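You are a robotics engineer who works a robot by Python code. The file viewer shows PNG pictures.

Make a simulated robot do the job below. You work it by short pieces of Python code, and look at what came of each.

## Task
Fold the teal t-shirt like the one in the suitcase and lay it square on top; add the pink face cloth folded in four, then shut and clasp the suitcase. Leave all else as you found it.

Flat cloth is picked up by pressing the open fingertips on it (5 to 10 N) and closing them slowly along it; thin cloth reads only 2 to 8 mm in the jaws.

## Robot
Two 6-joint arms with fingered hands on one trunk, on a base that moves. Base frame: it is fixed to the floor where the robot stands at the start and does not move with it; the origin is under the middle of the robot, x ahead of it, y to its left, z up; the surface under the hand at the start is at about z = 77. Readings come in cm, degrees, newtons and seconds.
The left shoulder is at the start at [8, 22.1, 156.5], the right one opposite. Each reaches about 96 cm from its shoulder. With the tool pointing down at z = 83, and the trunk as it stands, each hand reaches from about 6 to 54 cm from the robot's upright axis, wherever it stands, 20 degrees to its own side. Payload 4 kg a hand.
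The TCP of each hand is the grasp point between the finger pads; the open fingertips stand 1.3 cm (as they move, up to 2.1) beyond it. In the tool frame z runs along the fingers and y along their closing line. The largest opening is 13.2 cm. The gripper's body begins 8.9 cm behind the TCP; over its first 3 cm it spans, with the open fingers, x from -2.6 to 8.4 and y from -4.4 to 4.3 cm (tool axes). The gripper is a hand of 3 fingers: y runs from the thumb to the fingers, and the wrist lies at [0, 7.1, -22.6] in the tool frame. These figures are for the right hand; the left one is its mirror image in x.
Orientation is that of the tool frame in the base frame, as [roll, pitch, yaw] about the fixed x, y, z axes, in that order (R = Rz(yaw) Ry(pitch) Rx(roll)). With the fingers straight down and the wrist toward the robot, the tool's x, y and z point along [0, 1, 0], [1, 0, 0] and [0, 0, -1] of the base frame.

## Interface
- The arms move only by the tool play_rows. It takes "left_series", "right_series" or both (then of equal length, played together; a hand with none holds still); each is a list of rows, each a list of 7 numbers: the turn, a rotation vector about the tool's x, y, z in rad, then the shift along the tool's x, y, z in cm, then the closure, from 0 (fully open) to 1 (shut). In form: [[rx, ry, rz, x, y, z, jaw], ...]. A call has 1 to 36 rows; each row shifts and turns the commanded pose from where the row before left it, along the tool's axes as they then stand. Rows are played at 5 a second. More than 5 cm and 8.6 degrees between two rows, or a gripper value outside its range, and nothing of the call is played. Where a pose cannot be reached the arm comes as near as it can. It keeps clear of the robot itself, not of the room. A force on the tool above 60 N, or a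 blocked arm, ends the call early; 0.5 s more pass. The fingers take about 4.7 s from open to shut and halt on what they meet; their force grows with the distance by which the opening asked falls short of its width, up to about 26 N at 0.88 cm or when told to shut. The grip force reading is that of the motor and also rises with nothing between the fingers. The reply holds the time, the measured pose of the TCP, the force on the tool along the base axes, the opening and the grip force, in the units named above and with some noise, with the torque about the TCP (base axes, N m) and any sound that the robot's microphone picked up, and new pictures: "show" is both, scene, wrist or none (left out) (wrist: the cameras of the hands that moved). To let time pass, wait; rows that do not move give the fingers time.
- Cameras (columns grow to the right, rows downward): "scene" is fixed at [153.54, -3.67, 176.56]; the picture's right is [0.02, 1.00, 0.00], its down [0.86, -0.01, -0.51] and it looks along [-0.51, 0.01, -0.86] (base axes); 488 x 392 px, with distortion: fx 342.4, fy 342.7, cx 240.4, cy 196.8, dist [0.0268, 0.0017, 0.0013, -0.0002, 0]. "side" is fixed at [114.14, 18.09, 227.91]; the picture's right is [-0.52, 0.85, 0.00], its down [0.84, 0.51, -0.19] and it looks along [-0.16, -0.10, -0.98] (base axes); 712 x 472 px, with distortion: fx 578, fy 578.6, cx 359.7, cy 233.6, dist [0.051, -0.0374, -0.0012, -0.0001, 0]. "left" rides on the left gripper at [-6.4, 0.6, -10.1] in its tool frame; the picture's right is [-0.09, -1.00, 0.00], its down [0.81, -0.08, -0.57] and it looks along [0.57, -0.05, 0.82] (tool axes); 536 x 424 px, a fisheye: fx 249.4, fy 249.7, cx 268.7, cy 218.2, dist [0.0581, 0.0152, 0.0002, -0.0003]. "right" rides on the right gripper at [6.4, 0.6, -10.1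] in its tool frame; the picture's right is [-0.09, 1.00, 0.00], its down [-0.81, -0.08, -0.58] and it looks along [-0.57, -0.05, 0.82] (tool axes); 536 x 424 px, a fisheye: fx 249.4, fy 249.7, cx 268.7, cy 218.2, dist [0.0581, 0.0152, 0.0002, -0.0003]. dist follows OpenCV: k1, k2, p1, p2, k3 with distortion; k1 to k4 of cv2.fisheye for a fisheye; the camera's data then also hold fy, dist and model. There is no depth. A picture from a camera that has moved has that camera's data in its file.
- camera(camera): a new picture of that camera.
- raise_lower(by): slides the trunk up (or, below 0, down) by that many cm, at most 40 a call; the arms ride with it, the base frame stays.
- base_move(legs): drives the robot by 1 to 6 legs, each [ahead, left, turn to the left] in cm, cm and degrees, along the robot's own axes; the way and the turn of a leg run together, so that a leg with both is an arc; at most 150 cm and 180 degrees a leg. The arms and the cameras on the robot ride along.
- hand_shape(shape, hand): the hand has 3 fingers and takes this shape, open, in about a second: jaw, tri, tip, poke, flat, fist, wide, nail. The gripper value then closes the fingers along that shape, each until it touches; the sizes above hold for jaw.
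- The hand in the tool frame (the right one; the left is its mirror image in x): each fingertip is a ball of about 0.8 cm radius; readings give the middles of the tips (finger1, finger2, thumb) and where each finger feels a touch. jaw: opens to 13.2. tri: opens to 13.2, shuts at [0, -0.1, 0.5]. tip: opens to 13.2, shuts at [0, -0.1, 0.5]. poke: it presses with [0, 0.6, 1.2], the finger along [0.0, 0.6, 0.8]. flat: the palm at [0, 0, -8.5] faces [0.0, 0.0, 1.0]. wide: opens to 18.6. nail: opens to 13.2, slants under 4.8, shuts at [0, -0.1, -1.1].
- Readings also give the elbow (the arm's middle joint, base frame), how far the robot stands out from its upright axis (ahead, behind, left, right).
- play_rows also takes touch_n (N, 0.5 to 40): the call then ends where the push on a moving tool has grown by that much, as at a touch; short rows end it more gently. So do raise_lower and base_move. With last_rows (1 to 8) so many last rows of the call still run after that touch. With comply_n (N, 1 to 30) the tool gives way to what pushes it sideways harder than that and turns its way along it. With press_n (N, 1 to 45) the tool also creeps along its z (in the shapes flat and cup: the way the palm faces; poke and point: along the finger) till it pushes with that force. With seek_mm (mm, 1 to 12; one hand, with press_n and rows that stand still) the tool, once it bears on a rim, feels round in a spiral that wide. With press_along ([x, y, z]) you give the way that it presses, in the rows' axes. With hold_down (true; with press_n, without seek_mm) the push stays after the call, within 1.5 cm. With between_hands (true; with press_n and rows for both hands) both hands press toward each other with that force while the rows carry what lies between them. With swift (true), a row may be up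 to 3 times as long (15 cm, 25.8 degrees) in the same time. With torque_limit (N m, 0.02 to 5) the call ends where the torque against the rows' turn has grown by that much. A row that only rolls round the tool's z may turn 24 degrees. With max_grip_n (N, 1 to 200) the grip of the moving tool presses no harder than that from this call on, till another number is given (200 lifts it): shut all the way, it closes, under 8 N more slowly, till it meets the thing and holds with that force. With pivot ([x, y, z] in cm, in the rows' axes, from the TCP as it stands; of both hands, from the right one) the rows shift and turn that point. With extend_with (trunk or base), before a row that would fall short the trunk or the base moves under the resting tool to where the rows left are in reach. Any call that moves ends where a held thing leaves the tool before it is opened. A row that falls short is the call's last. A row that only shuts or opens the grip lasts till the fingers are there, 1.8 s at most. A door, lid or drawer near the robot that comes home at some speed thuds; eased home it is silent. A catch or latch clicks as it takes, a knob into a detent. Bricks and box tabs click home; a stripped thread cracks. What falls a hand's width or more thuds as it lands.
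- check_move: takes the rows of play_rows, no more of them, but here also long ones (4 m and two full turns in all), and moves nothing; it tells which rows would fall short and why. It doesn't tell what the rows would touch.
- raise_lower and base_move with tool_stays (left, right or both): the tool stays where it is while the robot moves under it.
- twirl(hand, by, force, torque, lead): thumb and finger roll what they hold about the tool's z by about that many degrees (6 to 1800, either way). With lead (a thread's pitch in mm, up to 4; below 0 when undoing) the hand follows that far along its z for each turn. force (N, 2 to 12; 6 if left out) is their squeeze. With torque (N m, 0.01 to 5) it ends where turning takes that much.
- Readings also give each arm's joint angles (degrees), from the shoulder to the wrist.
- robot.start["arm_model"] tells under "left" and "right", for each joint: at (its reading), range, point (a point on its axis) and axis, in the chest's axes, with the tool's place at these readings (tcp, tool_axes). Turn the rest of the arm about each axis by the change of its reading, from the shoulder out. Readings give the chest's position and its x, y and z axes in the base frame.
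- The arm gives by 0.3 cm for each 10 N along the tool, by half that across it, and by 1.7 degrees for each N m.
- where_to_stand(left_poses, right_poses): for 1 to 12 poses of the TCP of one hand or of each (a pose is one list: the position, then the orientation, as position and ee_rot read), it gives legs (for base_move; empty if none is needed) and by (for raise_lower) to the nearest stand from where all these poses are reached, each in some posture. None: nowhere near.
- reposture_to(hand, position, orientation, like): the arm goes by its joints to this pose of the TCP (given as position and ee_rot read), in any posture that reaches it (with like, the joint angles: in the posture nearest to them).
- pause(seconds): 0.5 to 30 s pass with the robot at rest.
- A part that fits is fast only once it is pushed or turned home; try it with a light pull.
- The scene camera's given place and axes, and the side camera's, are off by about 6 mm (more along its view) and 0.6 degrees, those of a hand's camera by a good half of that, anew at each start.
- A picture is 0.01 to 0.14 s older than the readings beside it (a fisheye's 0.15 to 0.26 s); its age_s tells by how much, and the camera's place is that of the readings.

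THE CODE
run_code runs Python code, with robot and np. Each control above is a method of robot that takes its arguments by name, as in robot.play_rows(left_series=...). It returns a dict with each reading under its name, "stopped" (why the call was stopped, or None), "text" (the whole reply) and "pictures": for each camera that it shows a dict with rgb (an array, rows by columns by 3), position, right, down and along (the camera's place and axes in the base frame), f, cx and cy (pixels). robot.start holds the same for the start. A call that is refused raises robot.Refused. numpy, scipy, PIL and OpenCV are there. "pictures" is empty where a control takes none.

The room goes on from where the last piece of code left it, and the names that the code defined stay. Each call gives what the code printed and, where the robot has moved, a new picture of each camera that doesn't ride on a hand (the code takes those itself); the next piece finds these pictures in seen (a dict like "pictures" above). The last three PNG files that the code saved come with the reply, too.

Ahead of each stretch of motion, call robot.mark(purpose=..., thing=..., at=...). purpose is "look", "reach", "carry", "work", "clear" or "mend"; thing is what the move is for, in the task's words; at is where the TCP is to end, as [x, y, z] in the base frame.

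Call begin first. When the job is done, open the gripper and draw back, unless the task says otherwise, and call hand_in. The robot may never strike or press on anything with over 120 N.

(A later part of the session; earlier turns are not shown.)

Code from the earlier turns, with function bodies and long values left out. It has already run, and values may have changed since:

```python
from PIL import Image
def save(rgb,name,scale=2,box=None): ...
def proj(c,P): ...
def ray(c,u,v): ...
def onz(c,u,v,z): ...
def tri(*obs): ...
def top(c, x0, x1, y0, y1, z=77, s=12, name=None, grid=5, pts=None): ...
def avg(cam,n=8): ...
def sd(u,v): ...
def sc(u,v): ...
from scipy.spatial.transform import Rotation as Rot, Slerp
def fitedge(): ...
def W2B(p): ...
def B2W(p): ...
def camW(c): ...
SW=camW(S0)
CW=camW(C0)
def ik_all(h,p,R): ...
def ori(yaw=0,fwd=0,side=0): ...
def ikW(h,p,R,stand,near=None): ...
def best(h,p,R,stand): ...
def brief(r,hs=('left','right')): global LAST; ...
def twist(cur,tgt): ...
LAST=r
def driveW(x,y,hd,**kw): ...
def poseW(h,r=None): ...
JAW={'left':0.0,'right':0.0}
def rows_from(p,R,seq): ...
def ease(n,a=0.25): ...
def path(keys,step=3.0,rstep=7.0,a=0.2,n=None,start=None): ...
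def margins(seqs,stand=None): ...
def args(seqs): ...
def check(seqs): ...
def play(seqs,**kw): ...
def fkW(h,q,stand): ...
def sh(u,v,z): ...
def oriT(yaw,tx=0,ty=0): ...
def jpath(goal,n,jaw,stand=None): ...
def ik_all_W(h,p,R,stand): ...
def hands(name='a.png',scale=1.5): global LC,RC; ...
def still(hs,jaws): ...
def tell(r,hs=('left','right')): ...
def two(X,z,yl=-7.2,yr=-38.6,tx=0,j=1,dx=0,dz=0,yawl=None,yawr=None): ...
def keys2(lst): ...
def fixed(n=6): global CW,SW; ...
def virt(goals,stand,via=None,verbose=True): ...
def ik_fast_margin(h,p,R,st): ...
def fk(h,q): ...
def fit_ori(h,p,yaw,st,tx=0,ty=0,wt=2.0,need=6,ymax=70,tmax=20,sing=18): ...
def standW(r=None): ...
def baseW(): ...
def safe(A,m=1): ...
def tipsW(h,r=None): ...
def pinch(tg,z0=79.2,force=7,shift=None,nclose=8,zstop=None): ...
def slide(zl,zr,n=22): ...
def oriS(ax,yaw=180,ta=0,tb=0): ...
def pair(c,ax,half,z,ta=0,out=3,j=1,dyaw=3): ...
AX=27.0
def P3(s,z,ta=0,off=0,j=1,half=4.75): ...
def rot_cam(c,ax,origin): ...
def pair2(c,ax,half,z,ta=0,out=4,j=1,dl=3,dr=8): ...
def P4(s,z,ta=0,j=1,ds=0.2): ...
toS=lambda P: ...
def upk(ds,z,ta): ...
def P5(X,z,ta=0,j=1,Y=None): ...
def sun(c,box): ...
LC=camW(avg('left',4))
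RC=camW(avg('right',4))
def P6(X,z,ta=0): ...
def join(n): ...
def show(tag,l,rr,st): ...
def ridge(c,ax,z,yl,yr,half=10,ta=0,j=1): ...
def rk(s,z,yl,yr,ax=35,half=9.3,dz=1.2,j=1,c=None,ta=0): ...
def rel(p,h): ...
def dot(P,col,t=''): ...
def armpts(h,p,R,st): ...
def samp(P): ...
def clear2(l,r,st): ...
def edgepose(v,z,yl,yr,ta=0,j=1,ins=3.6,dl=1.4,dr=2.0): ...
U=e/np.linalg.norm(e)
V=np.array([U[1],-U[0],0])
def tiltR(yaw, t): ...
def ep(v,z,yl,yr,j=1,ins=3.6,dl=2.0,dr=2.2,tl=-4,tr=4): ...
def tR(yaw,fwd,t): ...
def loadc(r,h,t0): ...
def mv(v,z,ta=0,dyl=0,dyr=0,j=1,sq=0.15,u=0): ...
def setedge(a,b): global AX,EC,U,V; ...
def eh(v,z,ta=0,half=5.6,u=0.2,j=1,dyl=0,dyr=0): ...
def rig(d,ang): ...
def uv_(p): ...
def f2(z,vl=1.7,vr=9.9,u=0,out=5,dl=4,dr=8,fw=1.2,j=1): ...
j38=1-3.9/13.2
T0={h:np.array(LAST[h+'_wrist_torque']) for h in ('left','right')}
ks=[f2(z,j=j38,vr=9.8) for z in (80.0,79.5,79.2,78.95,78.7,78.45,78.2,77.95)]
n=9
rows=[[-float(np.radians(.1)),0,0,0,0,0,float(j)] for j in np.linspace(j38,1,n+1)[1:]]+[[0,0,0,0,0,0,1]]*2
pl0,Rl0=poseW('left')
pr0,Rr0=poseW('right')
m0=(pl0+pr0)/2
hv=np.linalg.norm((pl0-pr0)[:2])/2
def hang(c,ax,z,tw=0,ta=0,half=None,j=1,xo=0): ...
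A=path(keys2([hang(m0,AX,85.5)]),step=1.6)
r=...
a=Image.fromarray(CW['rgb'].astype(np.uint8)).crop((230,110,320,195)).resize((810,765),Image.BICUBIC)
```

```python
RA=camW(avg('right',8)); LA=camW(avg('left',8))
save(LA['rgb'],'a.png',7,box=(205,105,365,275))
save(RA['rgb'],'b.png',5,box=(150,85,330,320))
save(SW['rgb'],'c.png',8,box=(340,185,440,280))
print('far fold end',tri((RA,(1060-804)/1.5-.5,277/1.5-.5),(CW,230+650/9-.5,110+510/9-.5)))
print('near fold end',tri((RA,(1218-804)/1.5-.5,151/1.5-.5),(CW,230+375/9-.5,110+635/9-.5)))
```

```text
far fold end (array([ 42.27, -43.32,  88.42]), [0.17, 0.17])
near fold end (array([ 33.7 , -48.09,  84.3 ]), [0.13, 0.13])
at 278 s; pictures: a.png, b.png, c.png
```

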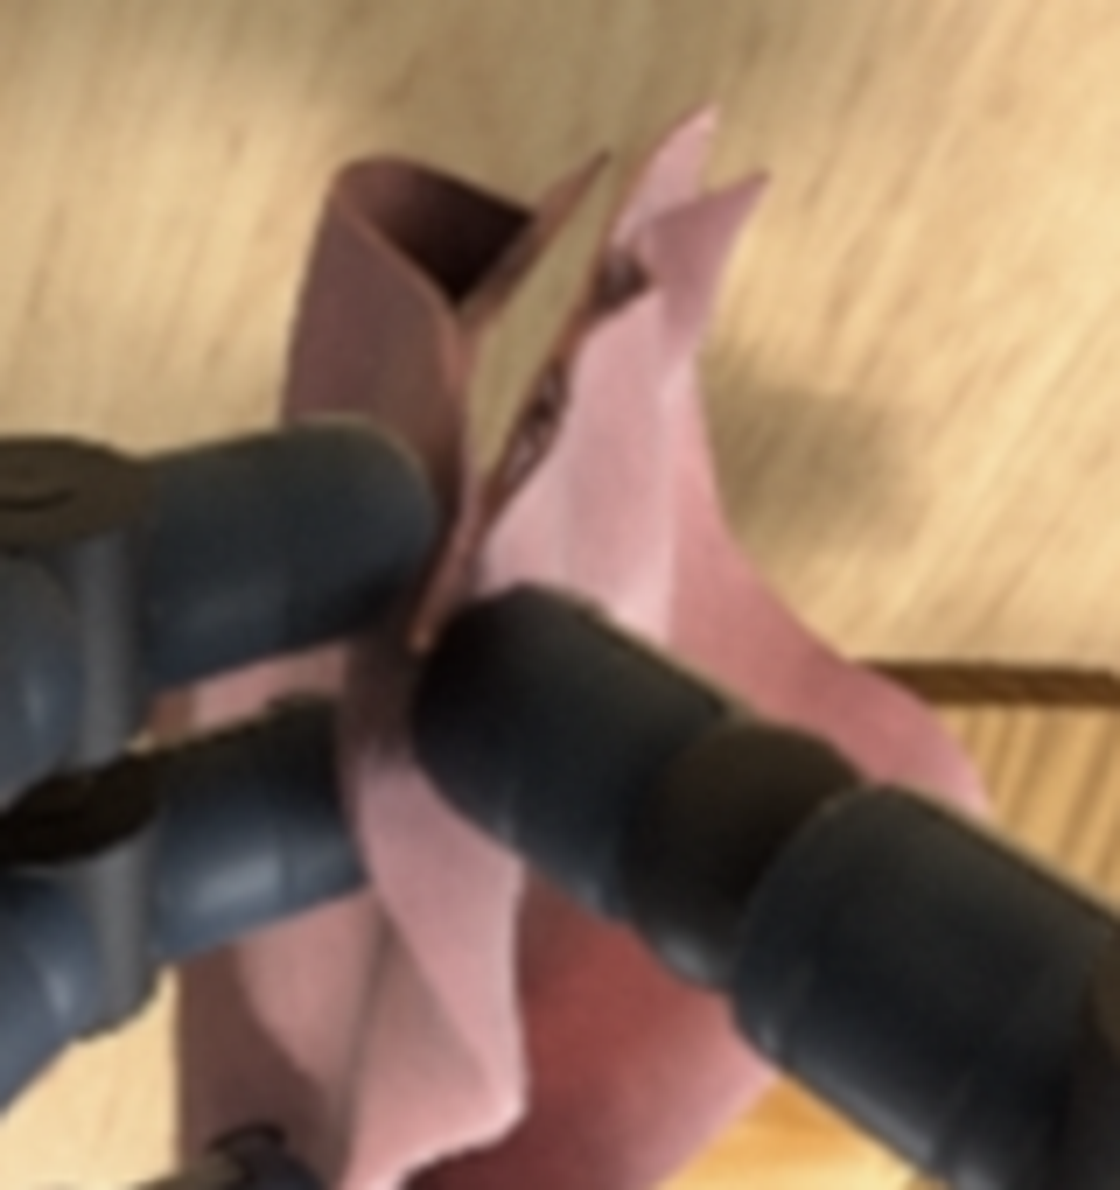

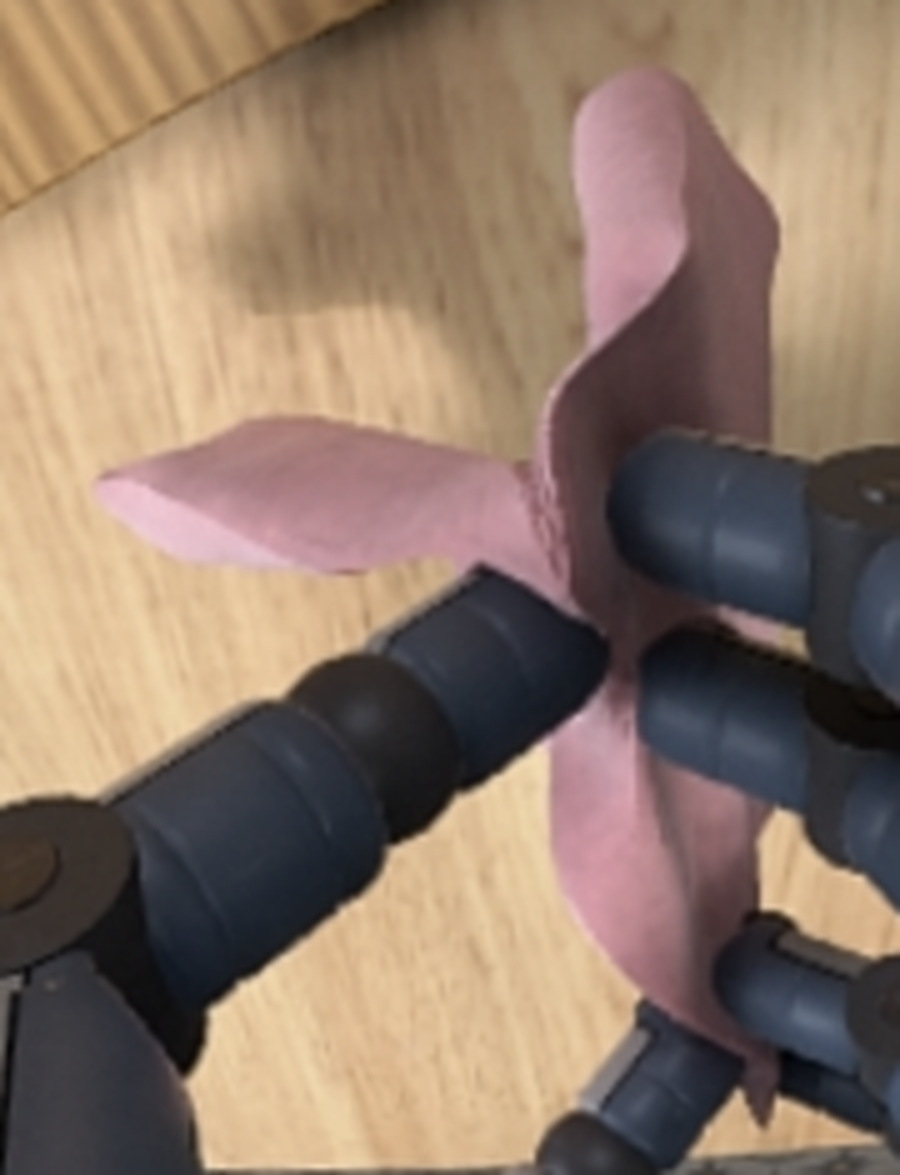

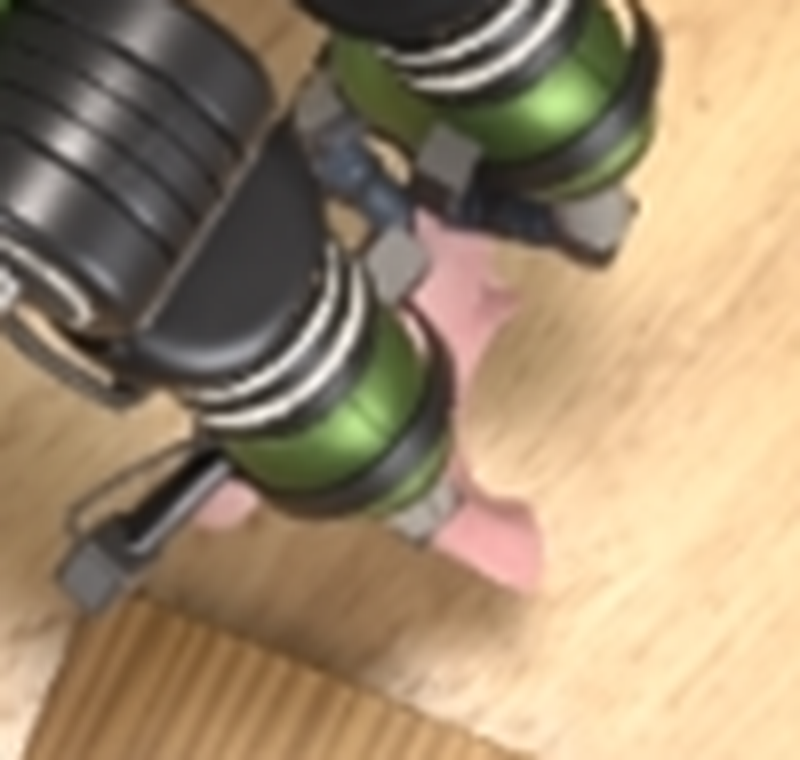

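```python
pl,_=poseW('left')
def onplane(px,off):
    d=ray(LA,205+px[0]/7-.5,105+px[1]/7-.5); t=((pl+off*V-LA['position'])@V)/(d@V); p=LA['position']+t*d-pl
    return (round(float(p@U),1),round(float(p[2]),1))
for off in (-1.2,-1.8):
    print(off,'outer near',[onplane(p,off) for p in ((425,640),(465,500),(460,340),(400,250),(340,185),(380,155),(450,172),(530,213))])
    print('   inner near',onplane((605,155),off),'inner far',onplane((715,105),off),'outer far',onplane((768,175),off))
r=robot.pause(seconds=3)
L2=camW(avg('left',8))
save(np.hstack([LA['rgb'][105:225,225:335],L2['rgb'][105:225,225:335]]),'a.png',7)
```

```text
-1.2 outer near [(-0.2, 0.8), (-0.0, -1.0), (-0.2, -3.6), (-0.8, -5.3), (-1.5, -6.7), (-1.1, -7.7), (-0.4, -7.5), (0.4, -6.8)]
   inner near (1.2, -9.0) inner far (2.7, -11.8) outer far (3.1, -9.4)
-1.8 outer near [(-0.3, 1.6), (-0.1, 0.1), (-0.2, -2.3), (-0.8, -3.8), (-1.4, -5.1), (-1.1, -6.0), (-0.4, -5.9), (0.3, -5.2)]
   inner near (1.0, -7.1) inner far (2.4, -9.7) outer far (2.7, -7.5)
at 281 s; pictures: scene, side, a.png
```

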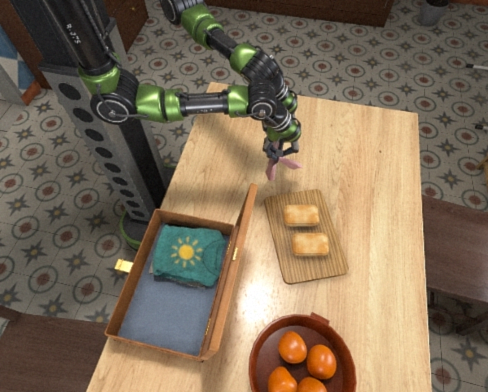

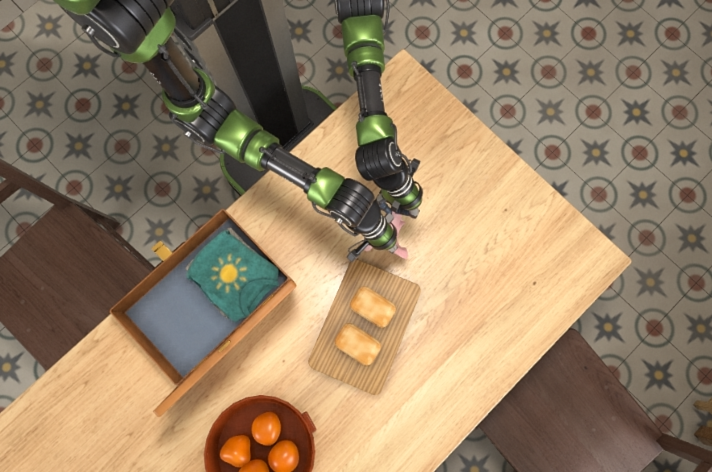

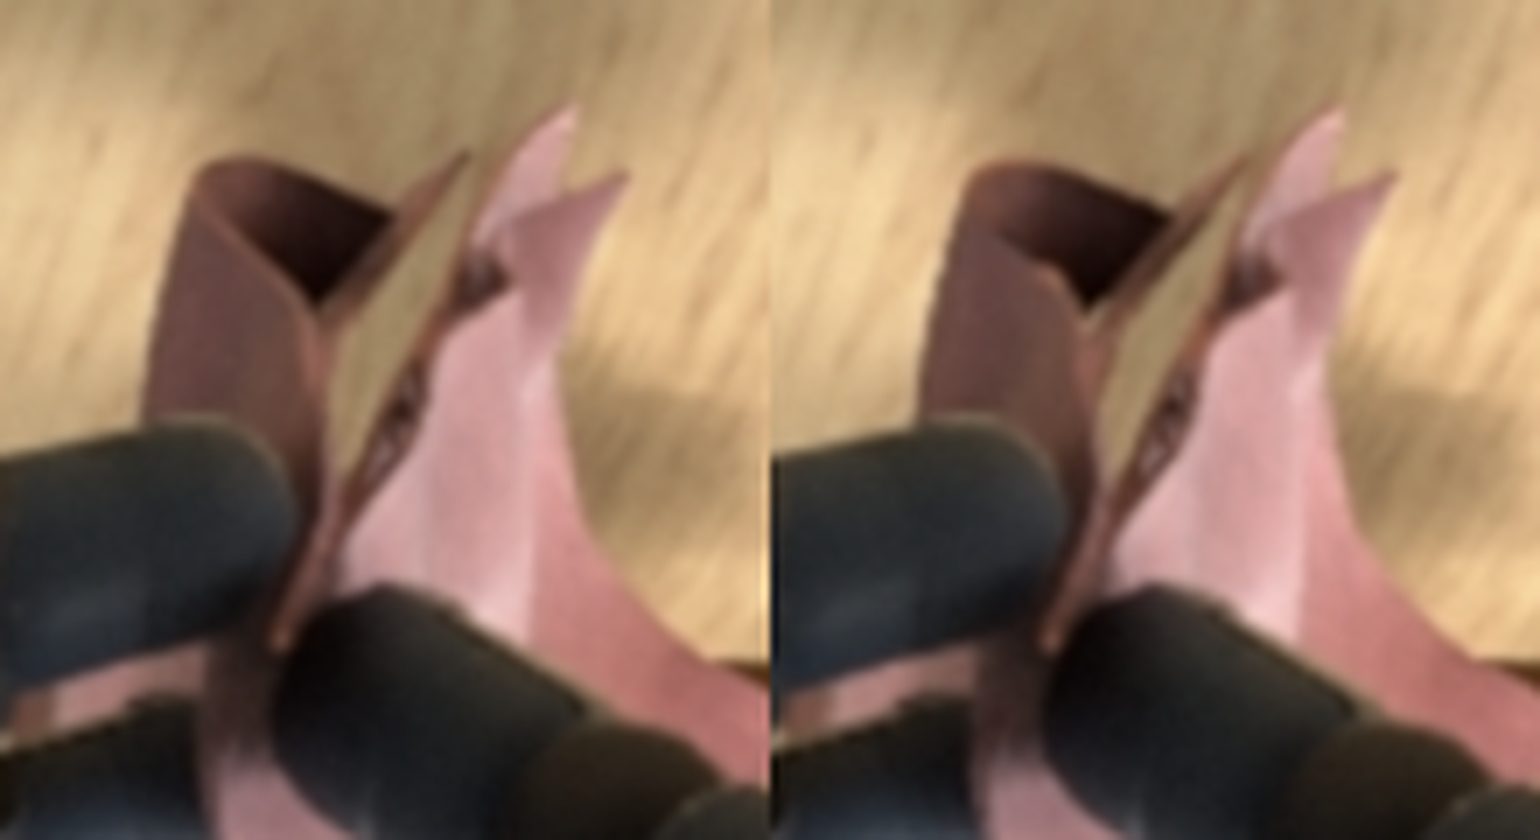

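```python
def mapto(k,stand):
    s0=standW(); Ra=Rot.from_euler('z',s0[2]-stand[2],degrees=True).as_matrix()
    return tuple((Ra@(np.asarray(p,float)-[stand[0],stand[1],stand[3]])+[s0[0],s0[1],s0[3]],Ra@R,j) for p,R,j in k)
def lay(axx=-7,tw=-8,Y=-93.3,xo=1.5):
    d=np.array([np.cos(np.radians(axx)),np.sin(np.radians(axx))]); e=np.array([8.8,Y+0.6])
    return [hang(e+s*d,axx,z,tw,ta,half=hv-0.1,xo=xo) for s,z,ta in ((7,97,8),(10.2,90,20),(8.6,88,22),(5.2,85.8,20),(2.2,82.8,12),(0,80,0))]
for st in [(-33,-64,-15,157),(-33,-64,-15,150),(-36,-64,-15,150),(-30,-64,-20,150),(-34,-65,-20,150),(-34,-65,-20,153)]:
    print(st,[clear2(*k,st)[:3] for k in lay()])
```

```text
(-33, -64, -15, 157) [(50, 3, np.float64(11.4)), (47, 0, np.float64(11.4)), (43, -3, np.float64(11.4)), (42, -7, np.float64(11.4)), (36, -2, np.float64(11.4)), (20, 2, np.float64(11.4))]
(-33, -64, -15, 150) [(43, 3, np.float64(11.4)), (61, 2, np.float64(11.4)), (62, 0, np.float64(11.4)), (59, -1, np.float64(11.4)), (59, 0, np.float64(11.4)), (54, 2, np.float64(11.4))]
(-36, -64, -15, 150) [(41, 4, np.float64(11.4)), (60, 4, np.float64(11.4)), (60, 3, np.float64(11.4)), (60, 1, np.float64(11.4)), (57, 2, np.float64(11.4)), (49, 3, np.float64(11.4))]
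(-30, -64, -20, 150) [(45, 3, np.float64(11.4)), (62, 1, np.float64(11.4)), (63, 0, np.float64(11.4)), (60, -2, np.float64(11.4)), (59, 0, np.float64(11.4)), (62, 1, np.float64(11.4))]
(-34, -65, -20, 150) [(41, 6, np.float64(11.4)), (59, 7, np.float64(11.4)), (66, 6, np.float64(11.4)), (65, 5, np.float64(11.4)), (65, 5, np.float64(11.4)), (58, 6, np.float64(11.4))]
(-34, -65, -20, 153) [(44, 6, np.float64(11.4)), (65, 7, np.float64(11.4)), (62, 7, np.float64(11.4)), (62, 5, np.float64(11.4)), (59, 6, np.float64(11.4)), (51, 6, np.float64(11.4))]
at 281 s; pictures: none, as the robot has not moved
```

```python
pm=(poseW('left')[0]+poseW('right')[0])/2
k=hang(pm,AX,99.0,-6,0,half=hv-0.1,xo=1.5); print(clear2(*k,standW()))
A=path(keys2([k]),step=1.6); margins(A); check(A)
def legsW(pts):
    cur=LAST['robot x, y, heading']; out=[]
    for x,y,hd in pts:
        p=W2B([x,y,0]); nxt=(p[0],p[1],hd+76.2); out.append([float(v) for v in twist(cur,nxt)]); cur=nxt
    return out
LG=legsW([(-30.5,-42,0),(-34.2,-65,-20)]); print(np.round(LG,1))
```

```text
(44, 11, np.float64(11.4), np.float64(20.4))
left 3 margins [47, 46, 44]
   max joint step [0. 0. 0. 3. 2. 1. 3.] end q [ -36.    4.    0.   95.  -25.  -69. -128.]
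right 3 margins [6, 8, 11]
   max joint step [0. 0. 0. 2. 1. 2. 3.] end q [ -14.   -3.    0.  103.   -6.  -61. -161.]
n 3 max step [(np.float64(1.34), np.float64(2.0)), (np.float64(1.31), np.float64(2.1))]
every row is in reach
left fingertips at the last pose, as now bent (base frame): [[81.1, 7.9, 98.7], [83.5, 7.8, 98.9], [82.3, 9.4, 99.0]]
right fingertips at the last pose, as now bent (base frame): [[90.8, 7.3, 98.7], [88.5, 7.9, 98.9], [90.1, 9.3, 99.1]]
[[-16.2  -7.    0.1]
 [  0.4 -23.4 -20. ]]
at 281 s; pictures: scene, side
```

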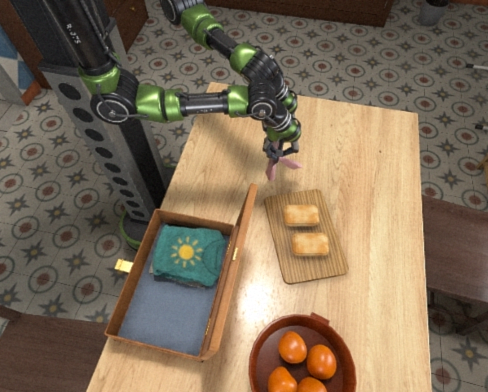

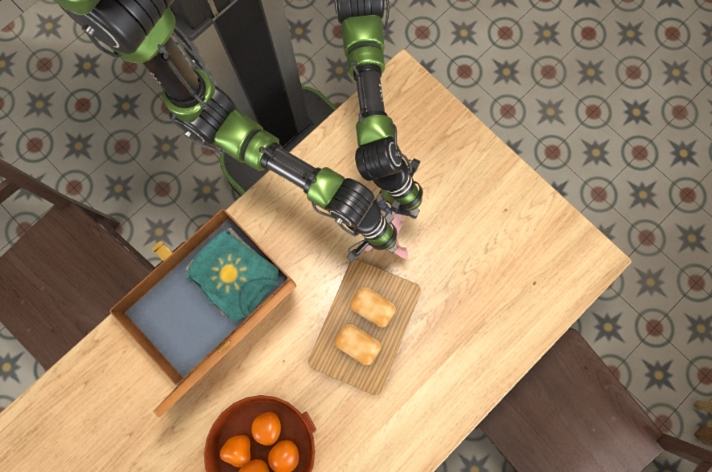

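```python
robot.mark(purpose='carry',thing='pink face cloth',at=W2B([8.3,-92.2,99]).tolist())
r=play(A)
r=robot.base_move(legs=LG); tell(r); print(standW(),baseW())
hands(); fixed(6)
top(SW,-10,40,-110,-60,z=85.7,s=16,name='b.png')
```

```text
t 281.8 stopped: None
  left W [ 33.1  -37.94  99.07] z [-0.01 -0.12 -0.99] yaw -169.2 F [-0.2  1.  -0.6] w 1.24 g 25.3 q [ -36    4    0   95  -25  -69 -128]
  right W [ 34.82 -45.5   99.04] z [-0.03  0.11 -0.99] yaw 178.6 F [-1.   0.3 -0.9] w 1.2 g 26.1 q [ -14   -4    0  103   -5  -62 -161]
  > left joints allow a turn about the tool's z of: [30.0, -20.0]
  > right joints allow a turn about the tool's z of: [30.0, 0.0]
t 285.6 stopped: None
  left W [  8.97 -85.06  99.08] z [-0.05 -0.1  -0.99] yaw 170.2 F [-0.2  1.5 -0.4] w 1.2 g 25.9 q [ -36    4    0   95  -25  -69 -128]
  right W [  7.91 -92.71  99.07] z [ 0.01  0.12 -0.99] yaw 158.0 F [-0.3  0.9 -0.5] w 1.2 g 26.2 q [ -14   -4    0  103   -5  -62 -161]
   left {'fingertips': [[-1.11, 0.95, 0.38], [1.19, 0.78, 0.28], [0.0, -0.63, -0.09]]}
   right {'fingertips': [[1.15, 1.02, 0.29], [-1.24, 1.11, 0.41], [0.0, -0.69, 0.01]]}
(np.float64(-34.13707392055665), np.float64(-65.26680767543675), -20.800000000000004, np.float64(157.03999999999996)) [-34.91534665 -65.20053886 -20.8       ]
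at 286 s; pictures: scene, side, a.png, b.png
```

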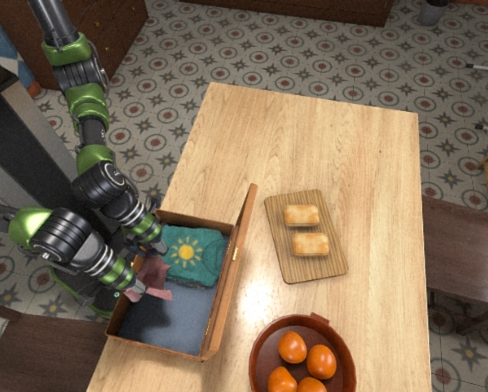

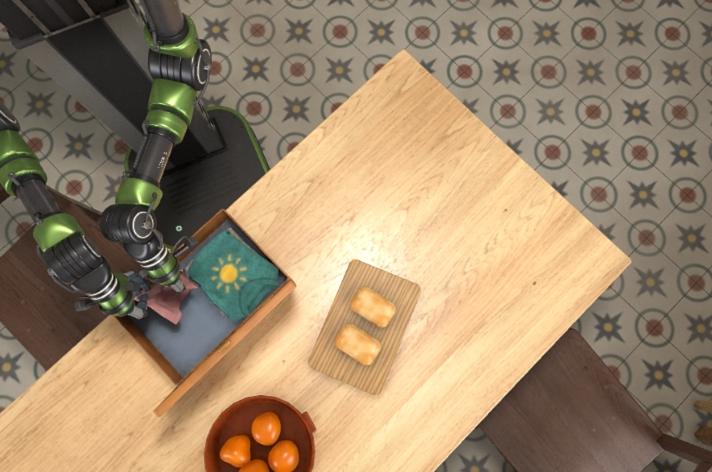

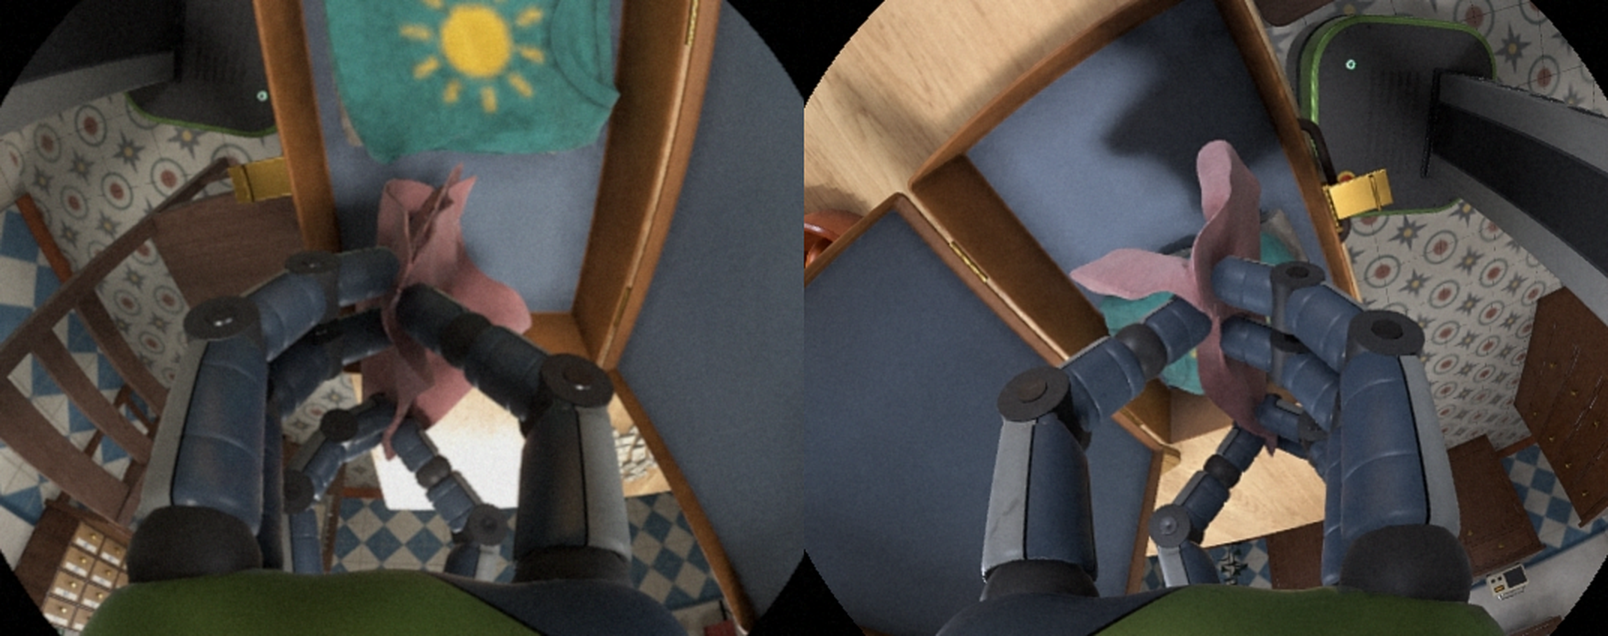

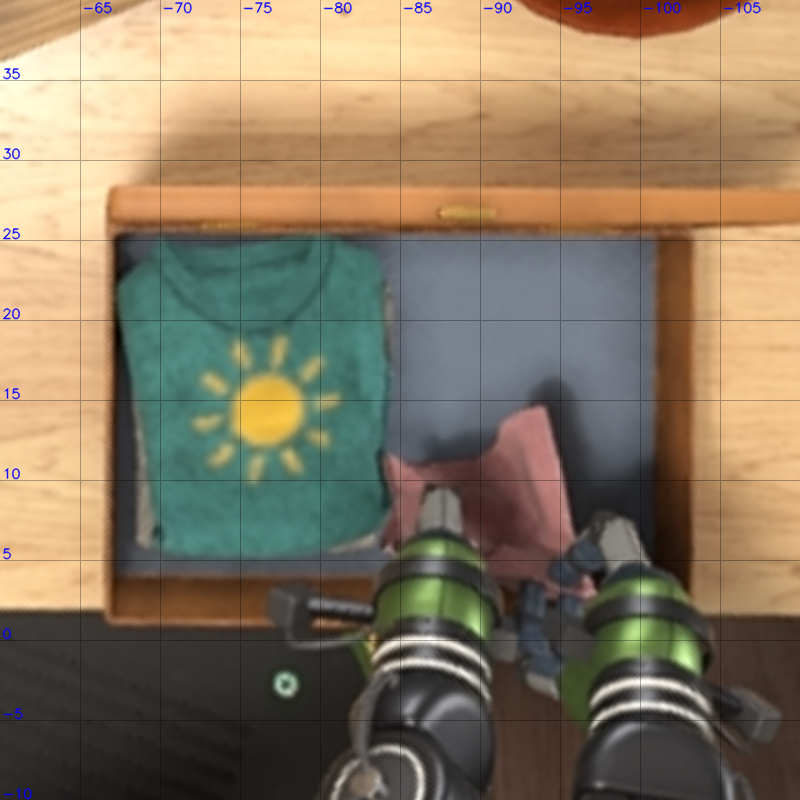

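```python
RA=camW(avg('right',6)); LA=camW(avg('left',6))
a=top(LA,-8,32,-108,-72,z=85.7,s=20,name='b.png'); b=top(RA,-8,32,-108,-72,z=85.7,s=20,name='c.png')
save(LA['rgb'],'a.png',7,box=(215,95,365,255))
print('shirt edge',[onz(LA,u/1.5,v/1.5,81.5).round(1) for u,v in ((378,163),(480,153),(595,150))])
print('floor corner',onz(RA,(962-804)/1.5,153/1.5,77.7).round(1),onz(LA,575/1.5,313/1.5,77.7).round(1))
st=standW()
for z in (157,153,152): print(z,[clear2(*k,(st[0],st[1],st[2],z))[:3] for k in lay()])
```

```text
shirt edge [array([  6.4, -85. ,  81.5]), array([ 13.7, -84.6,  81.5]), array([ 22.4, -84.2,  81.5])]
floor corner [  25.5 -102.8   77.7] [  25.5 -102.8   77.7]
157 [(48, 7, np.float64(11.4)), (56, 9, np.float64(11.4)), (52, 10, np.float64(11.4)), (51, 8, np.float64(11.4)), (46, 8, np.float64(11.4)), (37, 8, np.float64(11.4))]
153 [(43, 7, np.float64(11.4)), (64, 8, np.float64(11.4)), (63, 8, np.float64(11.4)), (63, 7, np.float64(11.4)), (60, 7, np.float64(11.4)), (53, 7, np.float64(11.4))]
152 [(43, 6, np.float64(11.4)), (62, 8, np.float64(11.4)), (66, 8, np.float64(11.4)), (66, 7, np.float64(11.4)), (62, 7, np.float64(11.4)), (56, 7, np.float64(11.4))]
at 286 s; pictures: b.png, c.png, a.png
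```

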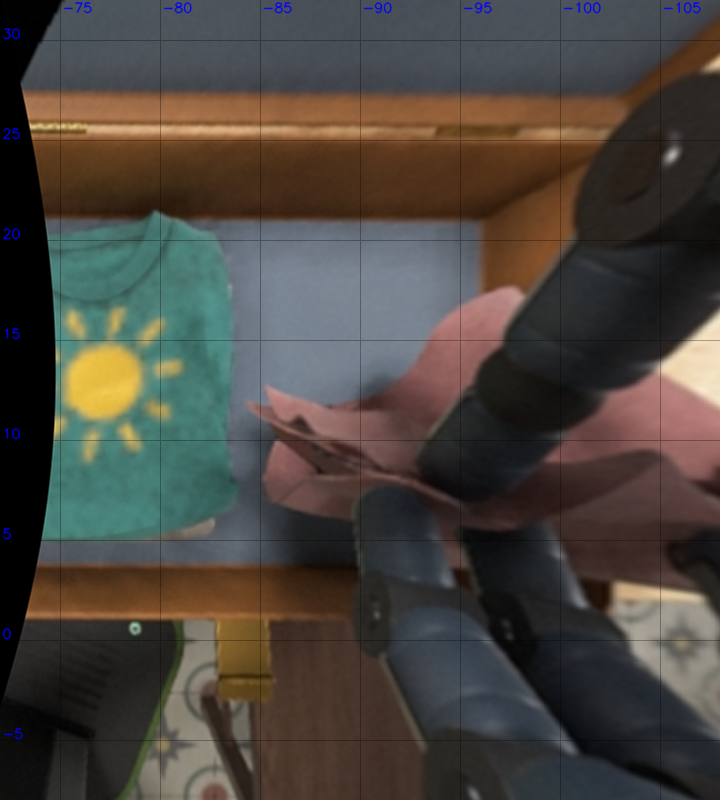

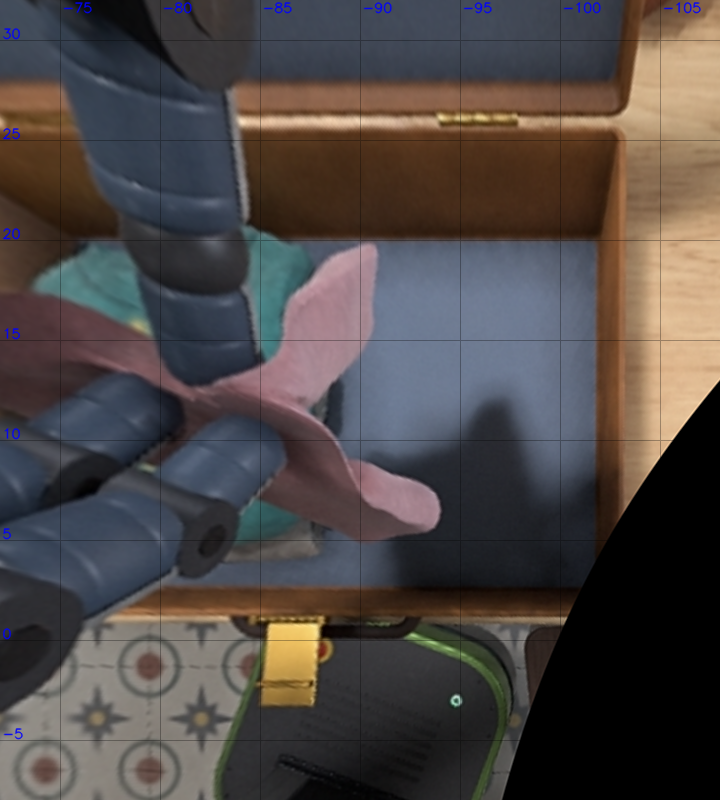

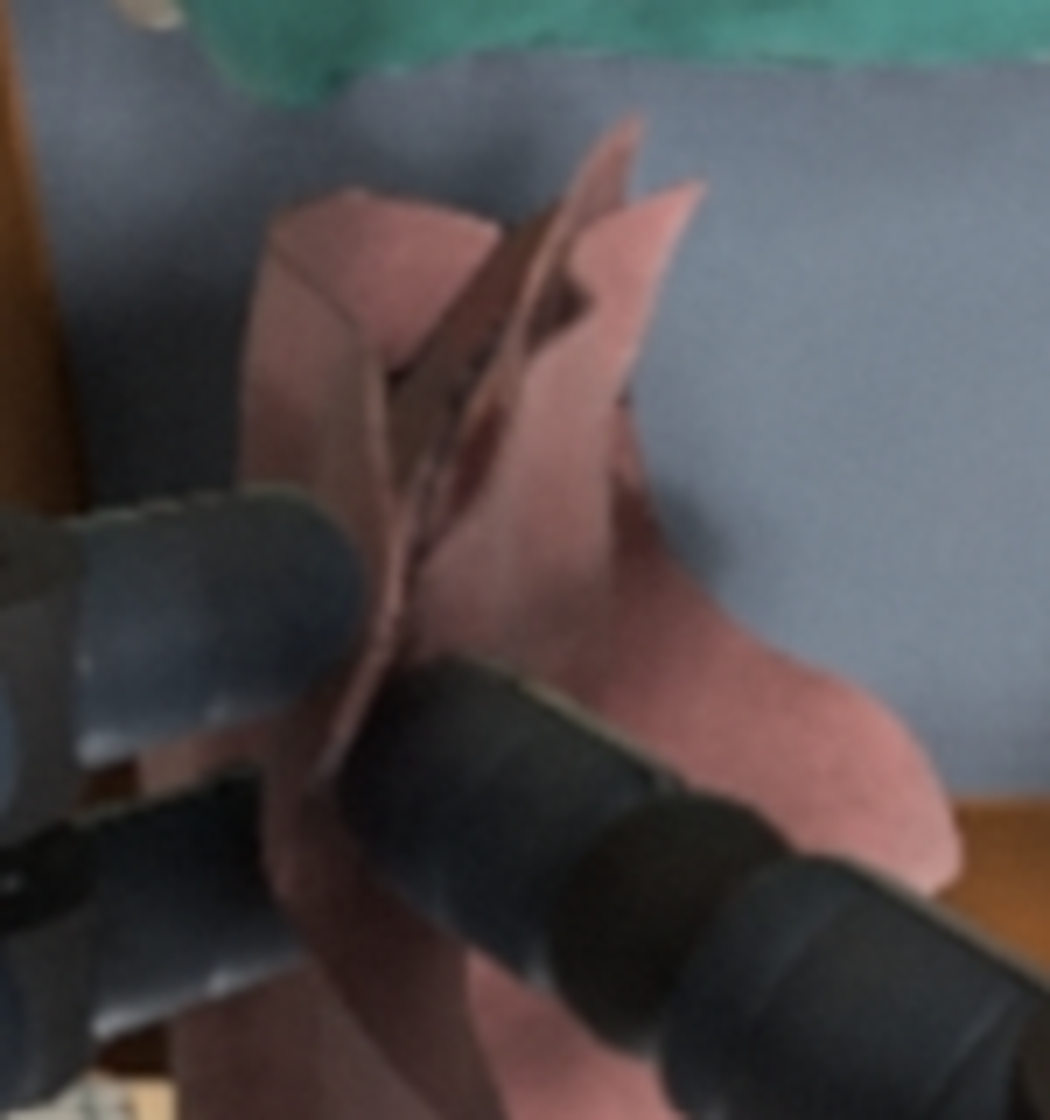

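```python
LK=lay(axx=-4.5,tw=-8,Y=-93.6)
print([clear2(*k,standW())[:3] for k in LK]); print([(k[0][0].round(1),k[1][0].round(1)) for k in LK])
A=path(keys2(LK[:2]),step=1.8); margins(A); check(A)
if safe(A):
    robot.mark(purpose='carry',thing='pink face cloth',at=W2B(LK[-1][1][0]).tolist())
    r=play(A); hands(); fixed(4)
    save(CW['rgb'],'b.png',7,box=(105,240,245,370))
    save(SW['rgb'],'c.png',6,box=(105,270,265,420))
```

```text
[(51, 3, np.float64(11.4)), (55, 0, np.float64(11.4)), (51, -4, np.float64(11.4)), (50, -7, np.float64(11.4)), (45, -2, np.float64(11.4)), (35, 1, np.float64(11.4))]
[(array([ 16.1, -89.7,  97. ]), array([ 15.5, -97.4,  97. ])), (array([ 19.3, -90. ,  90. ]), array([ 18.7, -97.6,  90. ])), (array([ 17.7, -89.9,  88. ]), array([ 17.1, -97.5,  88. ])), (array([ 14.3, -89.6,  85.8]), array([ 13.7, -97.2,  85.8])), (array([ 11.3, -89.4,  82.8]), array([ 10.7, -97. ,  82.8])), (array([  9.1, -89.2,  80. ]), array([  8.5, -96.8,  80. ]))]
left 11 margins [44, 45, 46, 47, 49, 51, 54, 59, 63, 58, 55]
   max joint step [0. 2. 0. 5. 7. 4. 7.] end q [-36.  16.   0.  57. -61. -43. -95.]
right 11 margins [10, 8, 6, 4, 3, 3, 3, 2, 2, 0, 0]
   max joint step [1. 2. 0. 5. 1. 7. 2.] end q [  -9.    6.    0.   71.    5.  -18. -172.]
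n 11 max step [(np.float64(1.99), np.float64(2.8)), (np.float64(2.05), np.float64(2.8))]
every row is in reach
left fingertips at the last pose, as now bent (base frame): [[128.0, -17.2, 89.3], [130.3, -18.1, 89.6], [129.6, -16.5, 90.3]]
right fingertips at the last pose, as now bent (base frame): [[137.0, -20.7, 89.2], [135.0, -19.5, 89.6], [137.0, -18.8, 90.3]]
at 286 s; pictures: scene, side
```

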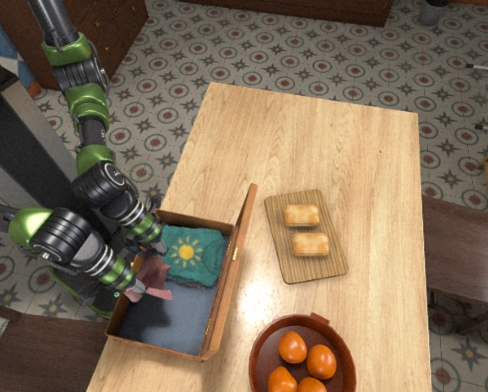

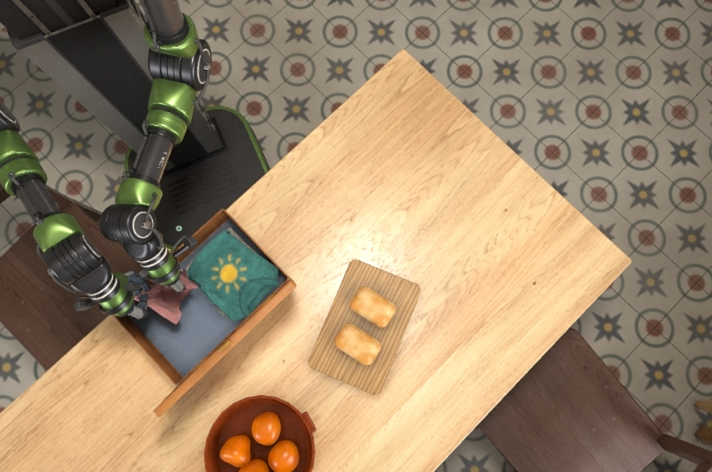

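```python
LK=lay(axx=-6,tw=-9.5,Y=-93.4)
print([clear2(*k,standW())[:3] for k in LK])
A=path(keys2(LK[:2]),step=1.8); margins(A)
if safe(A) and min(clear2(*k,standW())[1] for k in LK)>3:
    robot.mark(purpose='carry',thing='pink face cloth',at=W2B(LK[-1][1][0]).tolist())
    r=play(A); hands(); fixed(4)
    save(CW['rgb'],'b.png',7,box=(105,240,245,370))
    save(SW['rgb'],'c.png',6,box=(105,270,265,420))
```

```text
[(47, 8, np.float64(11.4)), (56, 10, np.float64(11.4)), (52, 10, np.float64(11.4)), (51, 9, np.float64(11.4)), (46, 9, np.float64(11.4)), (36, 9, np.float64(11.4))]
left 11 margins [44, 44, 44, 45, 46, 47, 51, 55, 62, 58, 56]
   max joint step [0. 2. 0. 5. 7. 4. 7.] end q [-35.  16.   0.  58. -59. -40. -98.]
right 11 margins [10, 9, 8, 7, 7, 8, 8, 8, 9, 10, 10]
   max joint step [1. 2. 0. 5. 1. 7. 1.] end q [  -9.    6.    0.   71.   -4.  -19. -161.]
t 289.0 stopped: None
  left W [ 19.38 -89.89  89.95] z [ 0.29 -0.14 -0.95] yaw 168.4 F [-0.1  0.1 -0.2] w 1.2 g 26.3 q [-36  16   0  58 -60 -40 -98]
  right W [ 18.54 -97.52  90.05] z [ 0.35  0.08 -0.93] yaw 155.7 F [-1.5  2.6 -0.4] w 1.2 g 26.1 q [  -9    5    0   72   -4  -19 -162]
  > left joints allow a turn about the tool's z of: [30.0, -20.0]
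  > right joints allow a turn about the tool's z of: [0.0, 0.0]
at 289 s; pictures: scene, side, a.png, b.png, c.png
```

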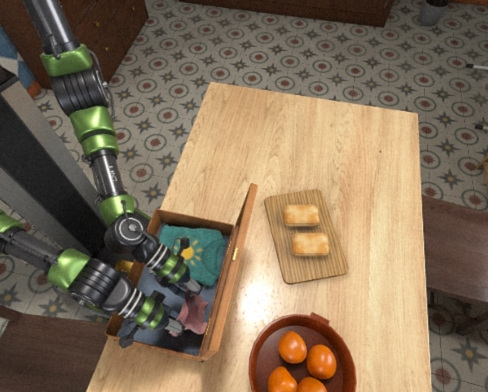

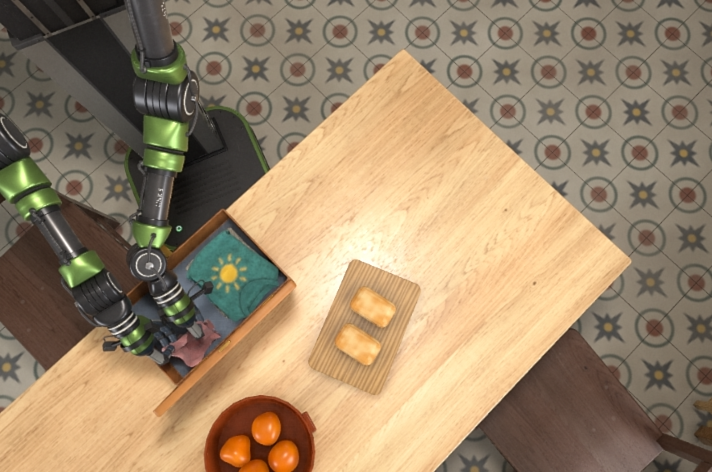

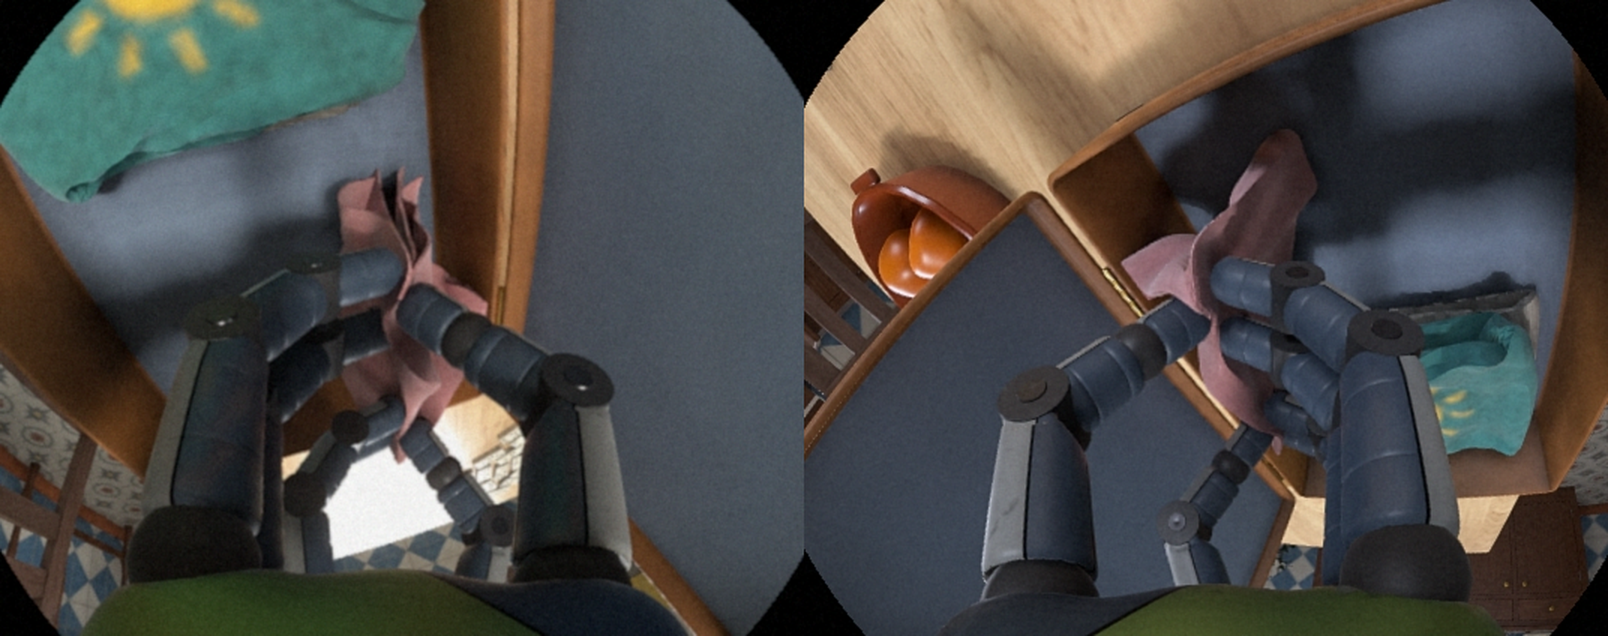

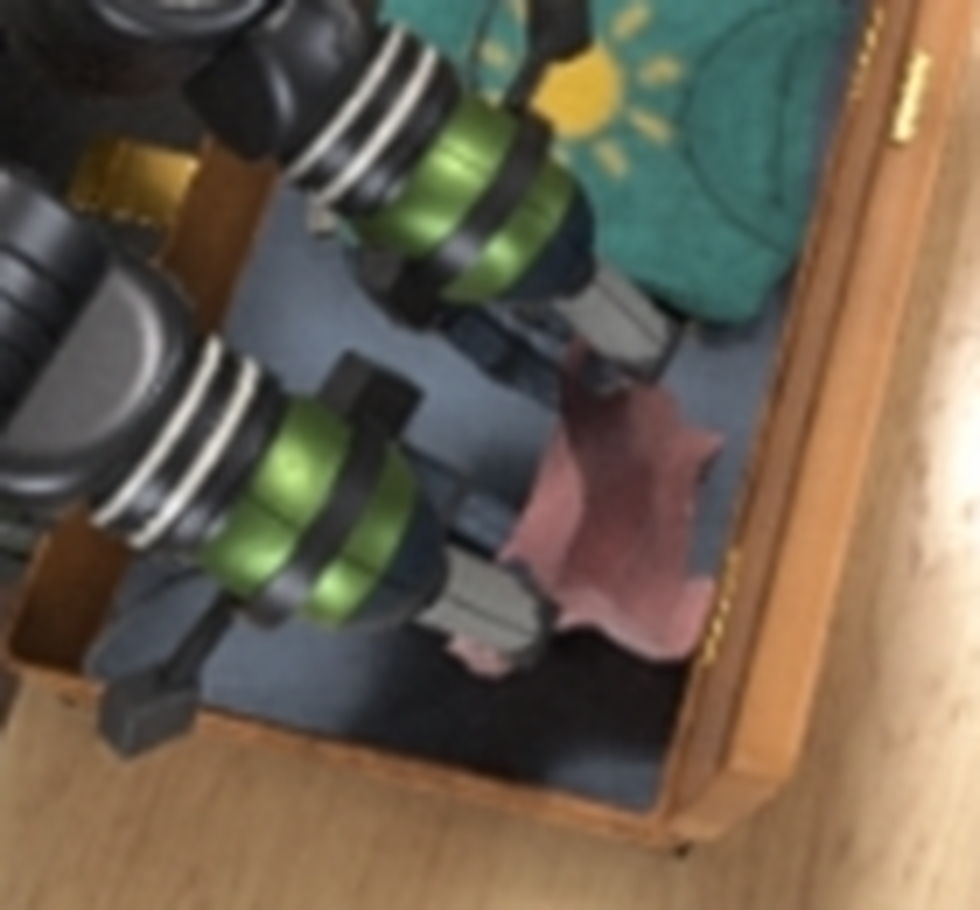

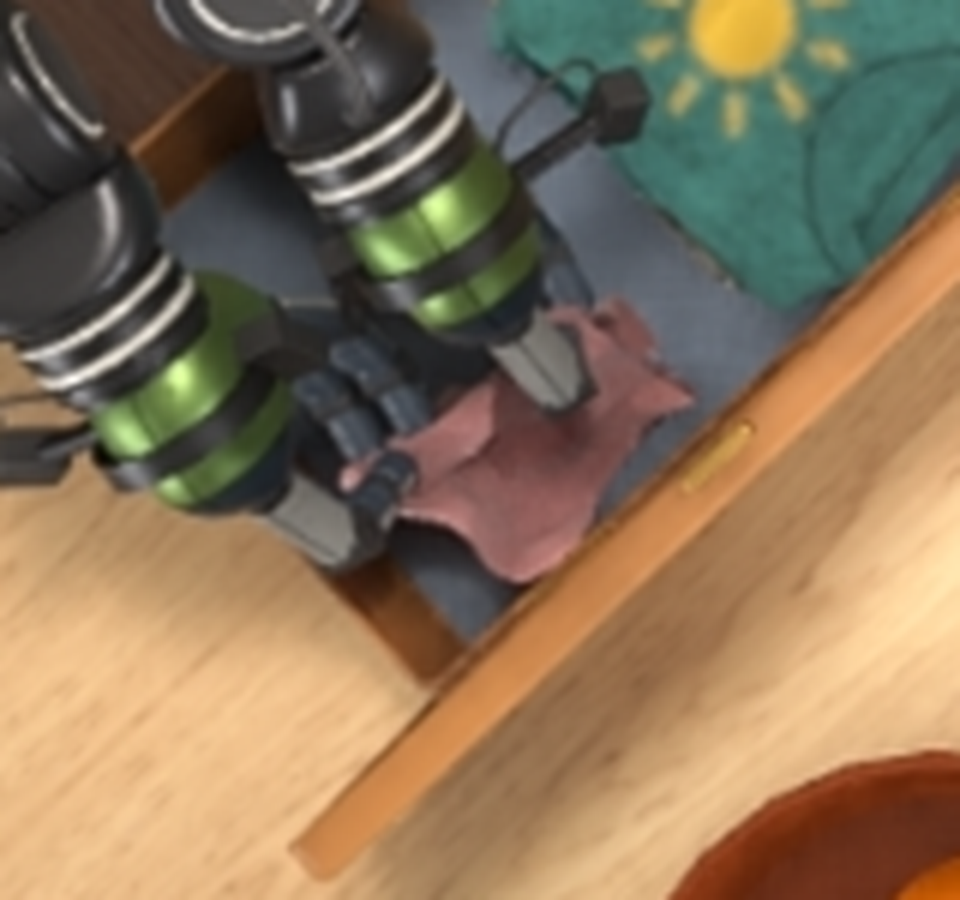

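```python
p,e=tri((RC,(1285-804)/1.5-.5,130/1.5-.5),(CW,105+482/7-.5,240+675/7-.5)); print(p,e,p-poseW('right')[0])
p,e=tri((RC,(1285-804)/1.5-.5,130/1.5-.5),(SW,105+345/6-.5,270+482/6-.5)); print(p,e,p-poseW('right')[0])
for z in (78,79,80,81): print(z,(onz(RC,(1285-804)/1.5-.5,130/1.5-.5,z)-poseW('right')[0]).round(1),(onz(LC,378/1.5-.5,168/1.5-.5,z)-poseW('left')[0]).round(1),(onz(LC,400/1.5-.5,166/1.5-.5,z)-poseW('left')[0]).round(1))
RA=camW(avg('right',6)); LA=camW(avg('left',6))
save(np.clip(LA['rgb']*1.5,0,255),'a.png',8,box=(205,95,345,235)); save(np.clip(RA['rgb']*1.6,0,255),'b.png',6,box=(195,70,365,240))
```

```text
[ 16.75 -99.1   79.02] [0.01, 0.01] [ -1.78765534  -1.57677285 -11.03      ]
[  16.07 -100.55   83.39] [0.47, 0.47] [-2.46765534 -3.02677285 -6.66      ]
78 [ -1.5  -1.3 -12. ] [  2.4   0.8 -11.9] [  3.7   0.6 -11.9]
79 [ -1.8  -1.6 -11. ] [  2.2   1.1 -10.9] [  3.4   1.  -10.9]
80 [ -2.   -1.8 -10. ] [ 2.   1.4 -9.9] [ 3.1  1.3 -9.9]
81 [-2.2 -2.1 -9. ] [ 1.8  1.8 -8.9] [ 2.9  1.7 -8.9]
at 289 s; pictures: a.png, b.png
```

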